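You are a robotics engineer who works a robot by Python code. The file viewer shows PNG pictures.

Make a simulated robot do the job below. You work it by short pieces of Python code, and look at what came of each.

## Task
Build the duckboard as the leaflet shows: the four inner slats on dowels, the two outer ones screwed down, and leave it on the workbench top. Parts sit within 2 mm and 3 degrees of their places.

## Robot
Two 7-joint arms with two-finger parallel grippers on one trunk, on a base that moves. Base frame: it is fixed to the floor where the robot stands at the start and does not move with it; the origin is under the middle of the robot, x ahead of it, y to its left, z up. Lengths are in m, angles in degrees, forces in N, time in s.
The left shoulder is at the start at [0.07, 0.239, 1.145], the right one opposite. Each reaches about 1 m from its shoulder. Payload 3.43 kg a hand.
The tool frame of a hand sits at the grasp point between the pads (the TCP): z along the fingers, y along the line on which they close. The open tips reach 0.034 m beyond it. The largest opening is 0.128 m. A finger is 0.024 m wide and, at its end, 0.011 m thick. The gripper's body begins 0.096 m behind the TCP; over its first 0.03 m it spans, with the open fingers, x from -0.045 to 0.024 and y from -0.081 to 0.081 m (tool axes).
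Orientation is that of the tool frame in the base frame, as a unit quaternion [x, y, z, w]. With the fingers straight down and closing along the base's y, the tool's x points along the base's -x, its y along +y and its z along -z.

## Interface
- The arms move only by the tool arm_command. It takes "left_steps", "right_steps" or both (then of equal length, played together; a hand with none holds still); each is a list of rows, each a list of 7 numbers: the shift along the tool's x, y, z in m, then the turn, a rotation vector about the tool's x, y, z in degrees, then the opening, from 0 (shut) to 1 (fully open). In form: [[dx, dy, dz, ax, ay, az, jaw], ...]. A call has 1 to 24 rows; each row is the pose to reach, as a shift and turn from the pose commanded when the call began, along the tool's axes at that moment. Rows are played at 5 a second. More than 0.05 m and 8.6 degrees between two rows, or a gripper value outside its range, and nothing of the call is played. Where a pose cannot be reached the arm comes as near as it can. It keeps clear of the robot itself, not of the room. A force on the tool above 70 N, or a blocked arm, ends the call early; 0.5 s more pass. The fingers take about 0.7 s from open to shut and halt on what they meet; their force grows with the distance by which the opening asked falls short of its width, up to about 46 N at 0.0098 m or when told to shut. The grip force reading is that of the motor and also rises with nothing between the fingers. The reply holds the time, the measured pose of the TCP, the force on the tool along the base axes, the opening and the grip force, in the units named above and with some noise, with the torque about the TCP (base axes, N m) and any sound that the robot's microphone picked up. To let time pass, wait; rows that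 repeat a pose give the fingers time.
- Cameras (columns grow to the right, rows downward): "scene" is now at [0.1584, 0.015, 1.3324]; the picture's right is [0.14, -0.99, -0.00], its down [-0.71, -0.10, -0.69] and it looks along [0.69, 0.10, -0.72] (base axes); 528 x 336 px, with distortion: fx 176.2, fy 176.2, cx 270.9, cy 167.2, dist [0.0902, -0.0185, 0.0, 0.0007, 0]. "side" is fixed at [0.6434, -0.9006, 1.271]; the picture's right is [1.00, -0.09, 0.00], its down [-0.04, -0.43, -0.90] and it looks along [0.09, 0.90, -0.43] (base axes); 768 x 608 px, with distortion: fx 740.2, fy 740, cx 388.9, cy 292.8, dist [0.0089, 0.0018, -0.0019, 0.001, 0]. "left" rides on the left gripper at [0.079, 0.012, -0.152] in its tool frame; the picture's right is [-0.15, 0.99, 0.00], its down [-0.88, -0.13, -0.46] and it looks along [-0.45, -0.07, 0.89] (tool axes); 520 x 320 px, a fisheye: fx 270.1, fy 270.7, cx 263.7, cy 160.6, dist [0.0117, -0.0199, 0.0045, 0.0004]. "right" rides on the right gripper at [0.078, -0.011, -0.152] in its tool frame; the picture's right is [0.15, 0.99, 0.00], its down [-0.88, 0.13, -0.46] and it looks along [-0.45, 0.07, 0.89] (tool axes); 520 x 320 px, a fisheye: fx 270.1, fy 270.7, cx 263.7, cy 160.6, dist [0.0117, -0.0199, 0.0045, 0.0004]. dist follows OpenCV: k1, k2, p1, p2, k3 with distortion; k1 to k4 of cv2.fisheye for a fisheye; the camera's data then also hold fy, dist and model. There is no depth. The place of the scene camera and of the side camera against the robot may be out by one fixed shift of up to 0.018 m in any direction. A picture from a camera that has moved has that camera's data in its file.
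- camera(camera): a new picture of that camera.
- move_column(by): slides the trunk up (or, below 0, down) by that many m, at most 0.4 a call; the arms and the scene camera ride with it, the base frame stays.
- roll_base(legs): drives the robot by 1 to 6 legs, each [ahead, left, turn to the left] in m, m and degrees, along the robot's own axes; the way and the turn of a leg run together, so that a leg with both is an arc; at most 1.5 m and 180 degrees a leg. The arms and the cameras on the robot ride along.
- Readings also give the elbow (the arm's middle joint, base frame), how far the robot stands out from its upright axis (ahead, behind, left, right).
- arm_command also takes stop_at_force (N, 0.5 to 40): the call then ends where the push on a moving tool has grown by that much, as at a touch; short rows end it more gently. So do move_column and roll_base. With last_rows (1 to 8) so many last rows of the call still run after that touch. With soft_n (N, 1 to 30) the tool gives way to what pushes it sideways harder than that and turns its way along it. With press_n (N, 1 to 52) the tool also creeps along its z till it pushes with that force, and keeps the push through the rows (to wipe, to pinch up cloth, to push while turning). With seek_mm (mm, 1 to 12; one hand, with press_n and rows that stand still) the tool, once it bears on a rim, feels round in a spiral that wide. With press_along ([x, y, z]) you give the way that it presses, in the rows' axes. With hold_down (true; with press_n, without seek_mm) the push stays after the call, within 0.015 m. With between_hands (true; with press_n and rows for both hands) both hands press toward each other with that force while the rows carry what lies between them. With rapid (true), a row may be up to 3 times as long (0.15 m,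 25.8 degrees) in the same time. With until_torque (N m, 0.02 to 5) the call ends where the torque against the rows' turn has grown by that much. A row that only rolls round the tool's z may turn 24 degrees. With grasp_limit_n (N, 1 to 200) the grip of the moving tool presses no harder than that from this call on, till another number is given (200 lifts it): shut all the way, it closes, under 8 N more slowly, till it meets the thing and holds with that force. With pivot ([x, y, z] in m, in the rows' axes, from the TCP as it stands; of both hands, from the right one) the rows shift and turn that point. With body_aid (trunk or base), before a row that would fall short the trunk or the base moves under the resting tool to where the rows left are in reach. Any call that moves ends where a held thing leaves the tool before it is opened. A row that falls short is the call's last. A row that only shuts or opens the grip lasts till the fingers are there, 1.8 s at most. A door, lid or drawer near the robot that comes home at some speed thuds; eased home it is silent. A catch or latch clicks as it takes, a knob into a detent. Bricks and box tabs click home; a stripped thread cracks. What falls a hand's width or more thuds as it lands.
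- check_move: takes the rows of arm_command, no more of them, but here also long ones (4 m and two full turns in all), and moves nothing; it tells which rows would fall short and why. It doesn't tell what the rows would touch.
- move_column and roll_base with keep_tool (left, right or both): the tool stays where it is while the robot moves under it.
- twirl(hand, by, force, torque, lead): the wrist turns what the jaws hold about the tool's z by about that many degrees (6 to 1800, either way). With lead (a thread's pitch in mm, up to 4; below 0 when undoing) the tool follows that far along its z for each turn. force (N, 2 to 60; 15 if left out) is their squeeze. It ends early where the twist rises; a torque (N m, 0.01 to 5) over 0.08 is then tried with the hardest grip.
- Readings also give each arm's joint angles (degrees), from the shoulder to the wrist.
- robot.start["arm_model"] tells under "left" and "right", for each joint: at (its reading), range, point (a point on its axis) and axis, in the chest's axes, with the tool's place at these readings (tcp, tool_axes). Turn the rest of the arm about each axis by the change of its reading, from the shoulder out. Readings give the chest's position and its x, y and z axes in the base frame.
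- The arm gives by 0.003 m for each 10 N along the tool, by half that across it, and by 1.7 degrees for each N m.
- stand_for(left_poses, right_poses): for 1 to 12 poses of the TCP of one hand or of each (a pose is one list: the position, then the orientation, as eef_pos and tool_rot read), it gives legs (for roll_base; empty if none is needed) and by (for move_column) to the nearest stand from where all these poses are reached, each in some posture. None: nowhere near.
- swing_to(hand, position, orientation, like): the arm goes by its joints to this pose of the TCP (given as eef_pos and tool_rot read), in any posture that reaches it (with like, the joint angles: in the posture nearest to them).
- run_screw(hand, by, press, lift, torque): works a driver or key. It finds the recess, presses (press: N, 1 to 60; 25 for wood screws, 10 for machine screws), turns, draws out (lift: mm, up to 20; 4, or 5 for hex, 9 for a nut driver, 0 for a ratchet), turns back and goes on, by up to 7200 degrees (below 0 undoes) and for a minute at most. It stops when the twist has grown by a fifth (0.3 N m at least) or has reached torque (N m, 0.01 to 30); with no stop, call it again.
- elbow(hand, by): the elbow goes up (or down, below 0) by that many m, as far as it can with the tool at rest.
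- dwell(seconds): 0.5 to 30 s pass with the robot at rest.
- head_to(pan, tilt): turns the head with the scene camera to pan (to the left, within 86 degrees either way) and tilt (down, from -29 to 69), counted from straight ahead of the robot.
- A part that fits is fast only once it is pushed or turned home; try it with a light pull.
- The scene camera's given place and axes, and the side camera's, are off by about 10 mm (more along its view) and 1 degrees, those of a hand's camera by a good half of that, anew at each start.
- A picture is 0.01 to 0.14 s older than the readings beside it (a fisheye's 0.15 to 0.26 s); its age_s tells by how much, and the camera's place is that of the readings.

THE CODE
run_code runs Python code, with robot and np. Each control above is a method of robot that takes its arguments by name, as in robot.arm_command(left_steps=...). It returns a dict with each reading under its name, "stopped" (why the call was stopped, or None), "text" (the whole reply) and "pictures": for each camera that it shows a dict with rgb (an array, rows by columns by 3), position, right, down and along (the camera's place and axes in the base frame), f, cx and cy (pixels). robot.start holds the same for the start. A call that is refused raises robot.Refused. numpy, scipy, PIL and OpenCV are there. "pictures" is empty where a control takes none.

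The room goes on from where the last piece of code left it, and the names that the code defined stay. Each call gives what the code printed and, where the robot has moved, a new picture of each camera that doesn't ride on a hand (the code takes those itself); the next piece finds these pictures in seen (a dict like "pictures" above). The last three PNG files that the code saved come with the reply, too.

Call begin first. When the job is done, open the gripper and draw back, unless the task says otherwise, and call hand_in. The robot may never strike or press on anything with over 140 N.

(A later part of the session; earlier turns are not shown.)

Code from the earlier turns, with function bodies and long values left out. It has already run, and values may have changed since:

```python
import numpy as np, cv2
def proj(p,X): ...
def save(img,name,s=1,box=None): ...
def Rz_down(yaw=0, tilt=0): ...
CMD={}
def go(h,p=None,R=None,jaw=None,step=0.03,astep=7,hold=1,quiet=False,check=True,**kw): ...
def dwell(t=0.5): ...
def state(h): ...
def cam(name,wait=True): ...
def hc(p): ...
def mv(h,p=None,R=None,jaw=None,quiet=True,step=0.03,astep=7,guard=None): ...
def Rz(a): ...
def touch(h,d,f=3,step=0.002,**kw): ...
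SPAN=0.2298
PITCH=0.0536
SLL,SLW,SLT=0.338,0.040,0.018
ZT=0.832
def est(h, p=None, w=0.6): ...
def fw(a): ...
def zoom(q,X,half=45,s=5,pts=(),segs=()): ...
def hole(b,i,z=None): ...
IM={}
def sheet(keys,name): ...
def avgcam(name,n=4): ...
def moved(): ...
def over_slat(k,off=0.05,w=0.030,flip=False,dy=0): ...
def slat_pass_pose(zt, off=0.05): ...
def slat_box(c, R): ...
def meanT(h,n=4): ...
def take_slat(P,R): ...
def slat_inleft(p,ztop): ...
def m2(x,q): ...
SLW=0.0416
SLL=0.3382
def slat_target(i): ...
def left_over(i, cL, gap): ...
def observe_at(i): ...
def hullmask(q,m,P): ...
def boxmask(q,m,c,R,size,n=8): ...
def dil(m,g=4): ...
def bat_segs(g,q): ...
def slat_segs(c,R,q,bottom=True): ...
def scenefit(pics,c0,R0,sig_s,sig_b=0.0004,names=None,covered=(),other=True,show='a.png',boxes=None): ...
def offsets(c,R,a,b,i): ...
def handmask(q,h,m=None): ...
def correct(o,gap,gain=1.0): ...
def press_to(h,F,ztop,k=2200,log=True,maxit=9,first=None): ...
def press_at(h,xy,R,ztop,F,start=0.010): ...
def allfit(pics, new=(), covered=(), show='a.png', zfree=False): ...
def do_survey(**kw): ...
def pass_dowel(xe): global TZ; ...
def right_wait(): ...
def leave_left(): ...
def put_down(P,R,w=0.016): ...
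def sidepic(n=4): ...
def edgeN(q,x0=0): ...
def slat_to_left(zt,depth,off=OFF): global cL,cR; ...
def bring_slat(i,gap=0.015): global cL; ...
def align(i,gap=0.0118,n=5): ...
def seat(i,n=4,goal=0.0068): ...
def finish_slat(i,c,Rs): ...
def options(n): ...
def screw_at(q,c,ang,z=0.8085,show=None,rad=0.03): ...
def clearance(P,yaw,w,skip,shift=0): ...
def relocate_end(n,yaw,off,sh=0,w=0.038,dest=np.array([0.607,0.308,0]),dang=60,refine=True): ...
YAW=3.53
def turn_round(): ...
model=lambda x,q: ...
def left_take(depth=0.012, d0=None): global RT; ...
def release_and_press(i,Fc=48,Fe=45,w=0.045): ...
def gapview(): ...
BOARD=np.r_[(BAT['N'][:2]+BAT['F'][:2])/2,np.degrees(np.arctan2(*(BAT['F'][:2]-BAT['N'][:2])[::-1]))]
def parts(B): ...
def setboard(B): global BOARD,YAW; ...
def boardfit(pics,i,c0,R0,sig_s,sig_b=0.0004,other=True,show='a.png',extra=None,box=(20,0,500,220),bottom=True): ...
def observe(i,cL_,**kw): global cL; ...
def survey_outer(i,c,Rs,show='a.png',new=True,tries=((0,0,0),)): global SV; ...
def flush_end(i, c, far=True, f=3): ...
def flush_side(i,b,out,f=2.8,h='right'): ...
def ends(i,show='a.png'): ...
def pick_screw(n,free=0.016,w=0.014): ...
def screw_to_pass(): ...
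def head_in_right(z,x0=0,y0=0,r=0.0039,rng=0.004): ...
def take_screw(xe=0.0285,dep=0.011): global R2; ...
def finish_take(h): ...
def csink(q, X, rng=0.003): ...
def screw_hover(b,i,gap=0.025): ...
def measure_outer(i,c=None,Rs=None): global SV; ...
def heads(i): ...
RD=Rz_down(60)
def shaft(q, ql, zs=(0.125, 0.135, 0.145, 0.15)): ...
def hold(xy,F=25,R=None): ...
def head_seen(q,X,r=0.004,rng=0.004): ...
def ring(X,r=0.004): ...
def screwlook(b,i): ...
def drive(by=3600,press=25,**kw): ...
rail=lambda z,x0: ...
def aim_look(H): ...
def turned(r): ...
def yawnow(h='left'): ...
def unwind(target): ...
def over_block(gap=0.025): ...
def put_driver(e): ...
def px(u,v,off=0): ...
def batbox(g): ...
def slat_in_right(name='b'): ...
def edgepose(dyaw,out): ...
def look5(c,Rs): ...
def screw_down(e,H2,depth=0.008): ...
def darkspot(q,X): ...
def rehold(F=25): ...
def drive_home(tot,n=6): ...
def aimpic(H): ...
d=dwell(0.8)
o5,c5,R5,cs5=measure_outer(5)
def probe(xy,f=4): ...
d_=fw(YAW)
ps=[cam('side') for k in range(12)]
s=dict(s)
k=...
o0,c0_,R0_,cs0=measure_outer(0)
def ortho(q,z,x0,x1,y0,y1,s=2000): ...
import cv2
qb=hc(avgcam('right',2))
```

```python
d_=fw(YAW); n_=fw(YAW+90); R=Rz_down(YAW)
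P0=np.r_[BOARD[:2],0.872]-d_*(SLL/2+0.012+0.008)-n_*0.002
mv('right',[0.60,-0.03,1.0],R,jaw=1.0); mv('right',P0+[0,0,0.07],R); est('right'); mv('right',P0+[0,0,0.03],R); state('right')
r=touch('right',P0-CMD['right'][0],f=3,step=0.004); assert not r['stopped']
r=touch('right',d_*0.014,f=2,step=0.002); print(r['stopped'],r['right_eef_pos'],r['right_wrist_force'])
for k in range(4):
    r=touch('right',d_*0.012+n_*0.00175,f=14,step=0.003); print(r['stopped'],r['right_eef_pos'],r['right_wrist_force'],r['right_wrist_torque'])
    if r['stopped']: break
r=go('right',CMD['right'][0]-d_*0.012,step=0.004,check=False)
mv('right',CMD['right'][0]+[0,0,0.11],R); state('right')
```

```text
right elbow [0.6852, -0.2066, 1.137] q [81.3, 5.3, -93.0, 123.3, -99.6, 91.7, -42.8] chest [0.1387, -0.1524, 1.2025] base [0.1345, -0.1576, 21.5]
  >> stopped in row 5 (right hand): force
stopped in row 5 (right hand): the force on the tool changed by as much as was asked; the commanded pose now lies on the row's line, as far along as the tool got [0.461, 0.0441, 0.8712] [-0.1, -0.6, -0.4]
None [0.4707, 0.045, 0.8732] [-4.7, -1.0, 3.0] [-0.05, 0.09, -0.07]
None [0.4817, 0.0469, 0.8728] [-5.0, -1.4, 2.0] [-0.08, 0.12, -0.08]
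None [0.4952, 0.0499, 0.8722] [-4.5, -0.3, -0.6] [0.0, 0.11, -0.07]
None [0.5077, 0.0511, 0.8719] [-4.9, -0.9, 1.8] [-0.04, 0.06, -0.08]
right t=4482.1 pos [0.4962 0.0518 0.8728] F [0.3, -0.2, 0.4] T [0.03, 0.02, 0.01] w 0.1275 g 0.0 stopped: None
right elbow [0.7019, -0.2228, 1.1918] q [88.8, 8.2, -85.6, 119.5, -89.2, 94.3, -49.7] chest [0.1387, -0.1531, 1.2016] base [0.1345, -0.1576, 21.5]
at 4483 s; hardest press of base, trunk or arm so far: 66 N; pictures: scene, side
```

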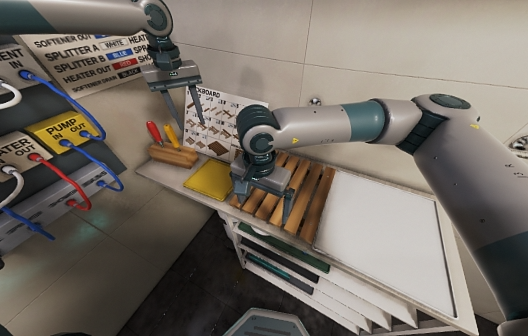

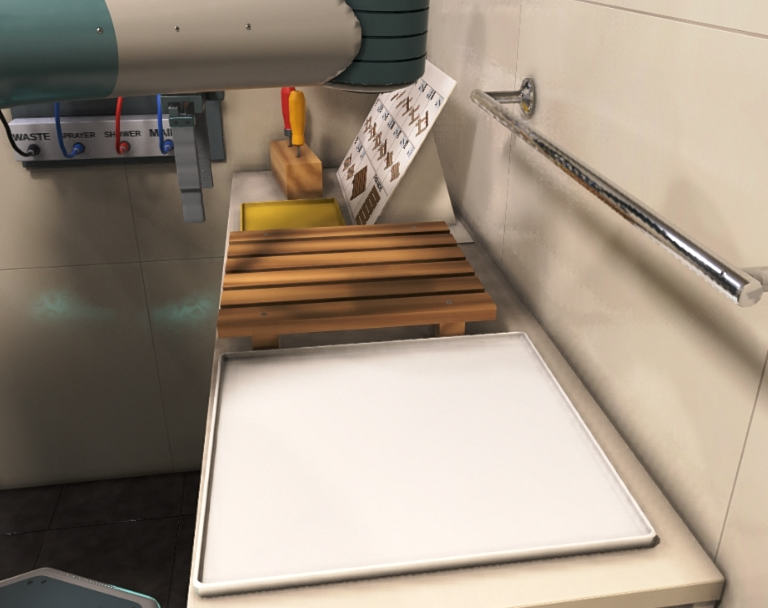

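```python
setboard(BOARD+np.r_[(d_*0.046+n_*0.004)[:2],0])
SV=[]
for P,yaw in [([0.64,0.055,1.03],YAW),([0.74,0.055,1.02],YAW),([0.69,0.10,1.03],YAW-90)]:
    mv('right',P,Rz_down(yaw),jaw=1.0); SV.append(avgcam('right',3))
SV=SV[::-1]
_,_,sl=parts(BOARD)
for i in (0,5):
    _,_,sl=parts(BOARD)
    o,c,Rs,cs=survey_outer(i,np.r_[sl[i][:2],0],Rz(YAW),new=False)
mv('right',[0.60,0.0,1.05],Rz_down(YAW),jaw=1.0)
ql=hc(avgcam('left',2)); qr=hc(avgcam('right',2))
save(np.vstack([cv2.resize(ql['rgb'],None,fx=2,fy=2,interpolation=cv2.INTER_CUBIC),cv2.resize(qr['rgb'],None,fx=2,fy=2,interpolation=cv2.INTER_CUBIC)]),'b.png')
```

```text
fit: pts [(110, 0, 378, 0), (47, 0, 304, 0), (74, 0, 428, 0)] med 0.41 board [0.6888 0.0557 2.359 ]
batten hole minus slat hole, mm: near [-1.13 -0.19 -0.  ] far [-1.13 -0.09 -0.  ] roll -0.00
fit: pts [(93, 0, 388, 0), (79, 0, 280, 0), (108, 0, 400, 0)] med 0.43 board [0.6889 0.0551 2.3406]
batten hole minus slat hole, mm: near [-0.16  0.1  -0.  ] far [-0.14 -0.33 -0.  ] roll 0.00
at 4496 s; hardest press of base, trunk or arm so far: 66 N; pictures: scene, side, a.png, b.png
```

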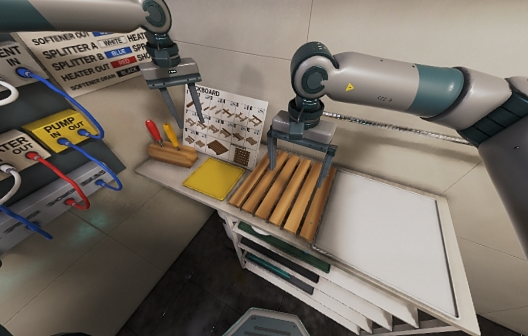

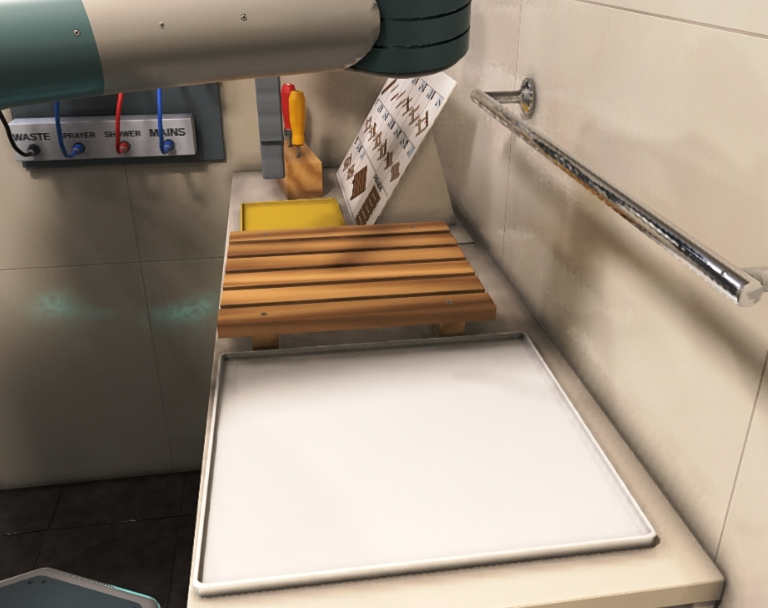

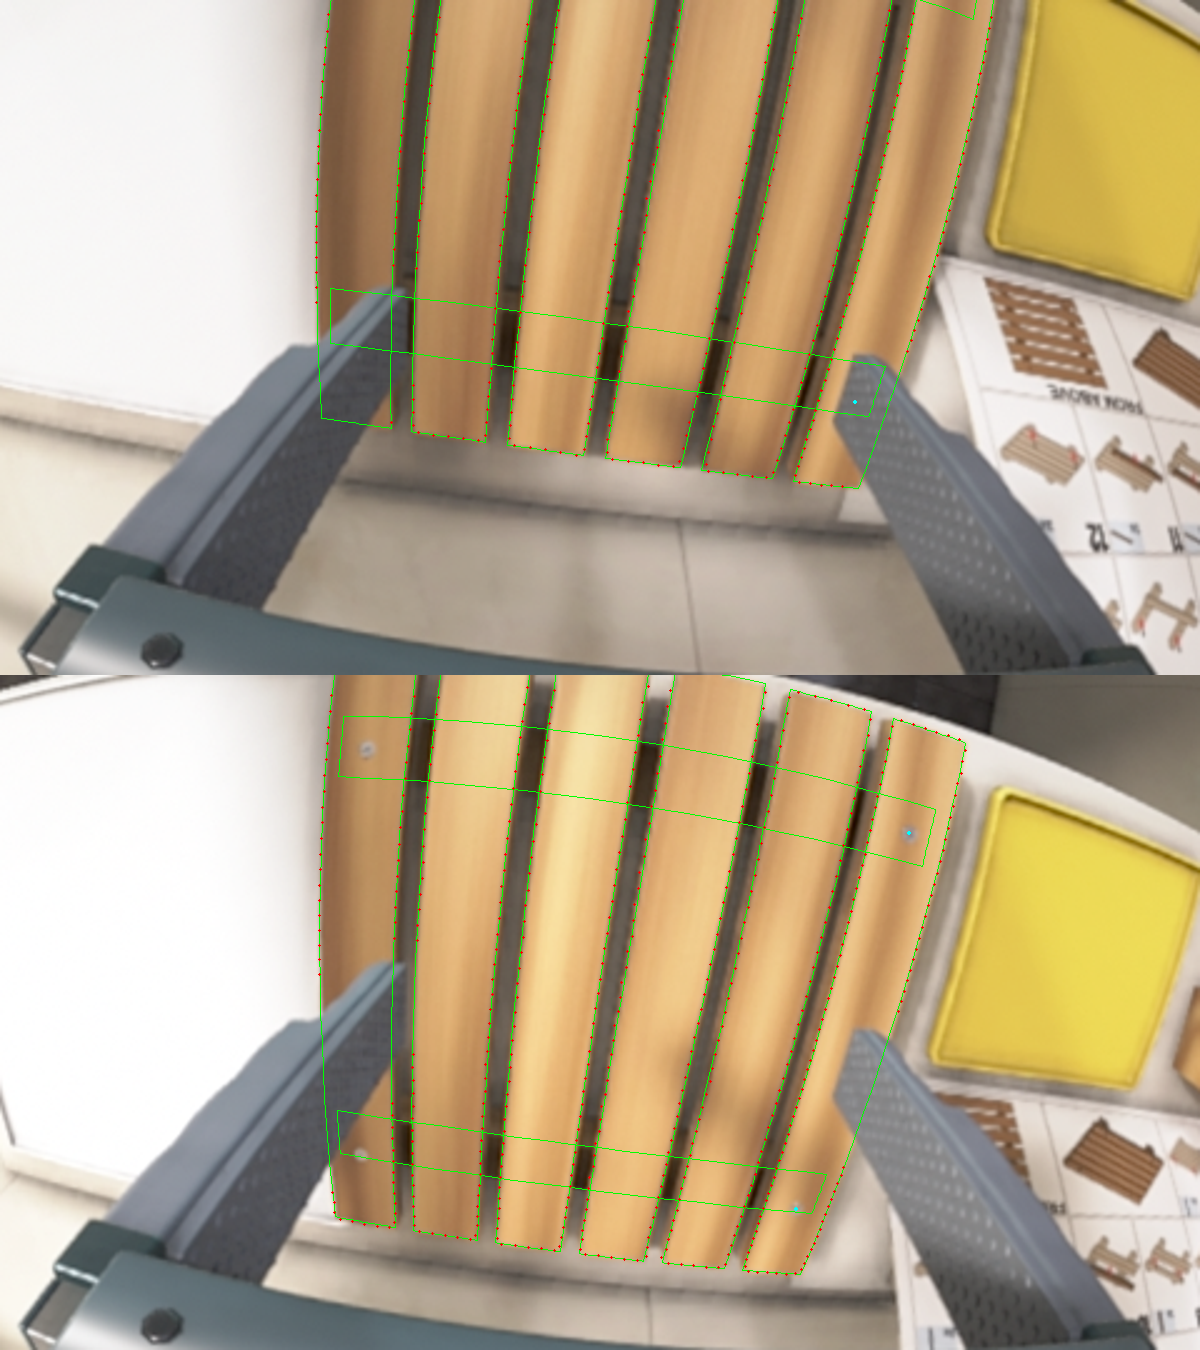

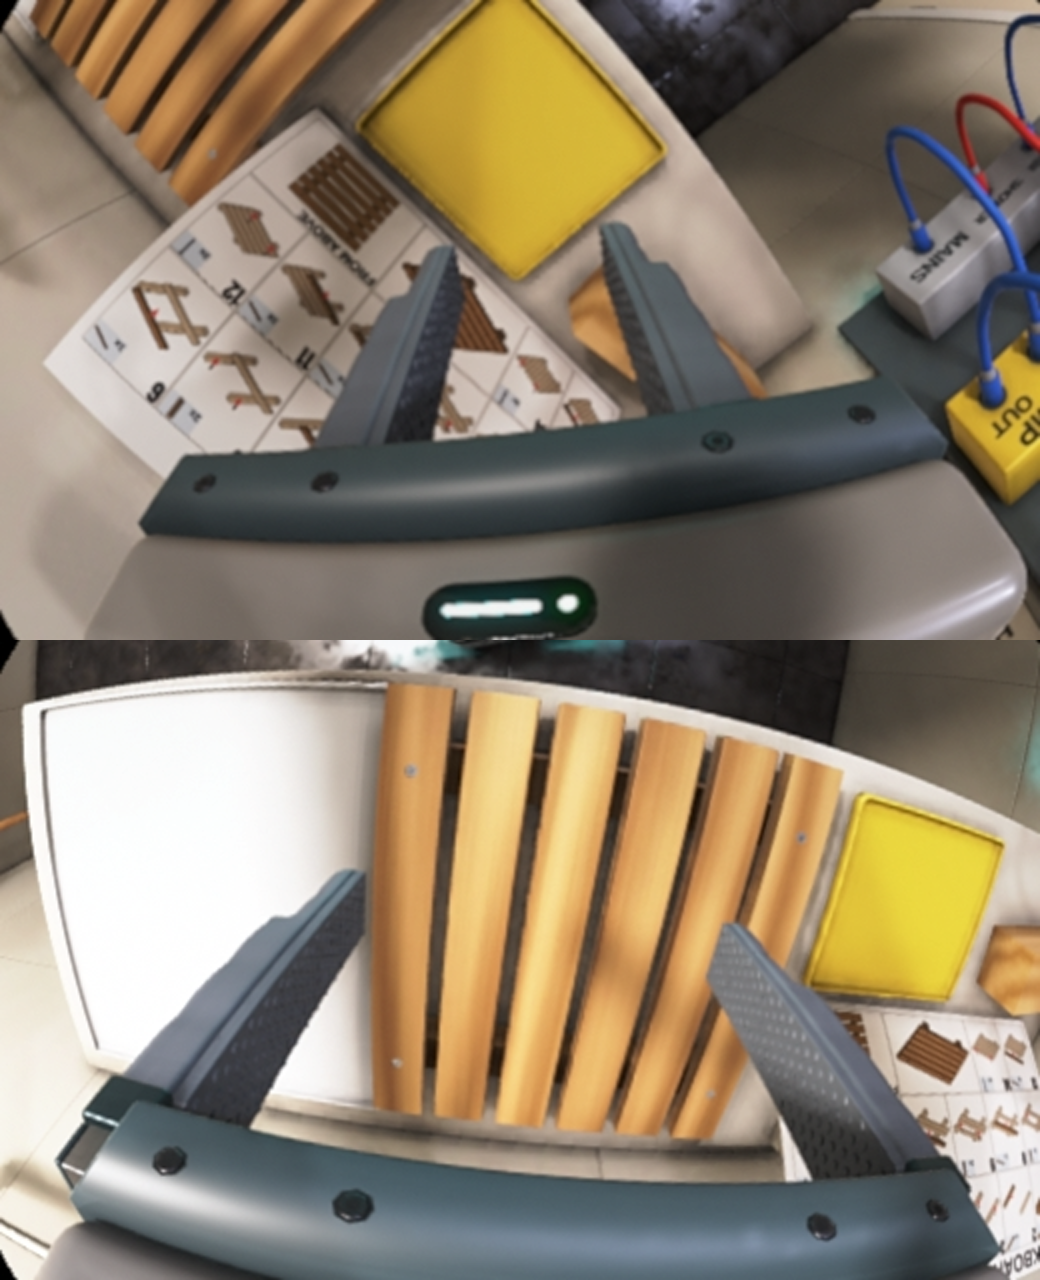

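```python
mv('right',[0.52,-0.22,1.10],Rz_down(YAW),jaw=1.0)
mv('left',[0.57,0.30,1.15],RD,jaw=1.0)
d=dwell(2.0); state('left'); state('right'); print(d['left_width'],d['right_width'],d['left_mean force'],d['right_mean force'])
```

```text
Traceback (most recent call last):
  File "code235", line 2, in <module>
    mv('right',[0.52,-0.22,1.10],Rz_down(YAW),jaw=1.0)
    ~~^^^^^^^^^^^^^^^^^^^^^^^^^^^^^^^^^^^^^^^^^^^^^^^^
  File "code22", line 7, in mv
    r=go(h,p,R,jaw,quiet=True,step=step,astep=astep)
RuntimeError: reach: right hand would fall short: row 8 (row 8: joint 4 at its end (1 is at the shoulder); short by 0.019 m and 0.0 degrees; the last pose is in reach with the trunk moved by -0.05 m; with body_aid the robot looks for a place from which the rows are in reach)
at 4496 s; hardest press of base, trunk or arm so far: 66 N; pictures: scene, side
```

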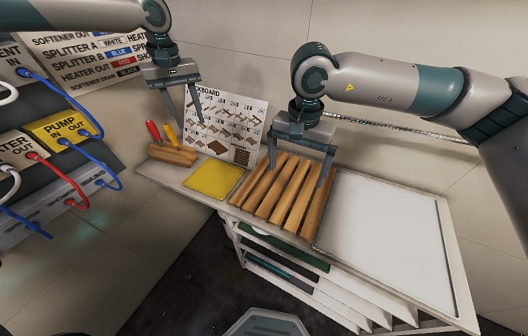

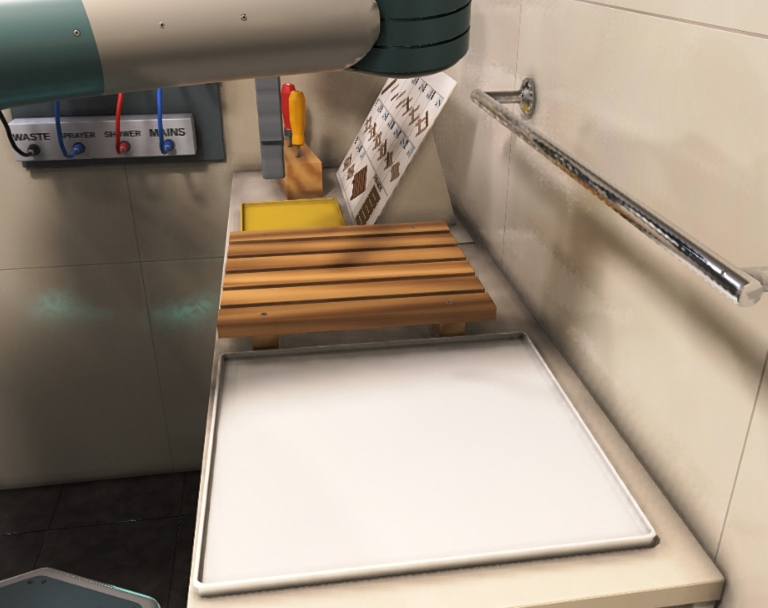

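```python
mv('right',[0.60,-0.17,1.10],Rz_down(YAW),jaw=1.0)
mv('left',[0.58,0.32,1.14],RD,jaw=1.0)
d=dwell(2.0); state('left'); state('right'); print(d['left_width'],d['right_width'],d['left_mean force'],d['right_mean force'])
```

```text
left elbow [0.2637, 0.4465, 1.3863] q [127.5, 43.3, -117.3, 99.7, 115.9, -86.1, 87.2] chest [0.1394, -0.1553, 1.1956] base [0.1345, -0.1576, 21.5]
right elbow [0.6889, -0.4877, 1.2615] q [100.0, 43.8, -74.9, 131.7, -70.0, 101.1, -69.9] chest [0.1394, -0.1553, 1.1956] base [0.1345, -0.1576, 21.5]
0.1282 0.1275 [0.17, 0.2, -0.14] [-0.34, 0.02, -0.15]
at 4502 s; hardest press of base, trunk or arm so far: 66 N; pictures: scene, side
```

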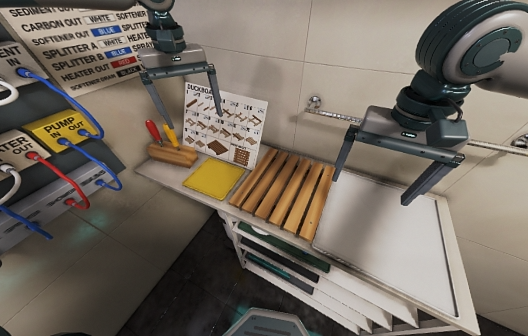

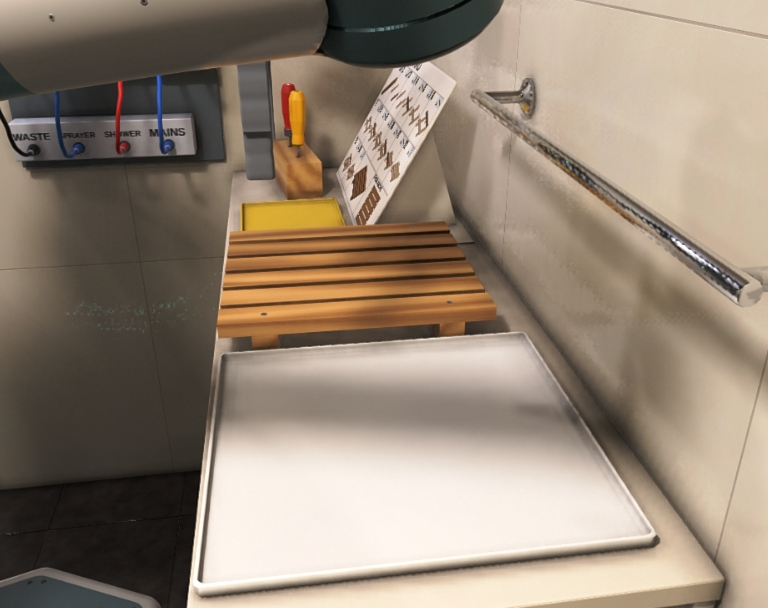

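Request:
hand_in()

```text
Handed in.
```

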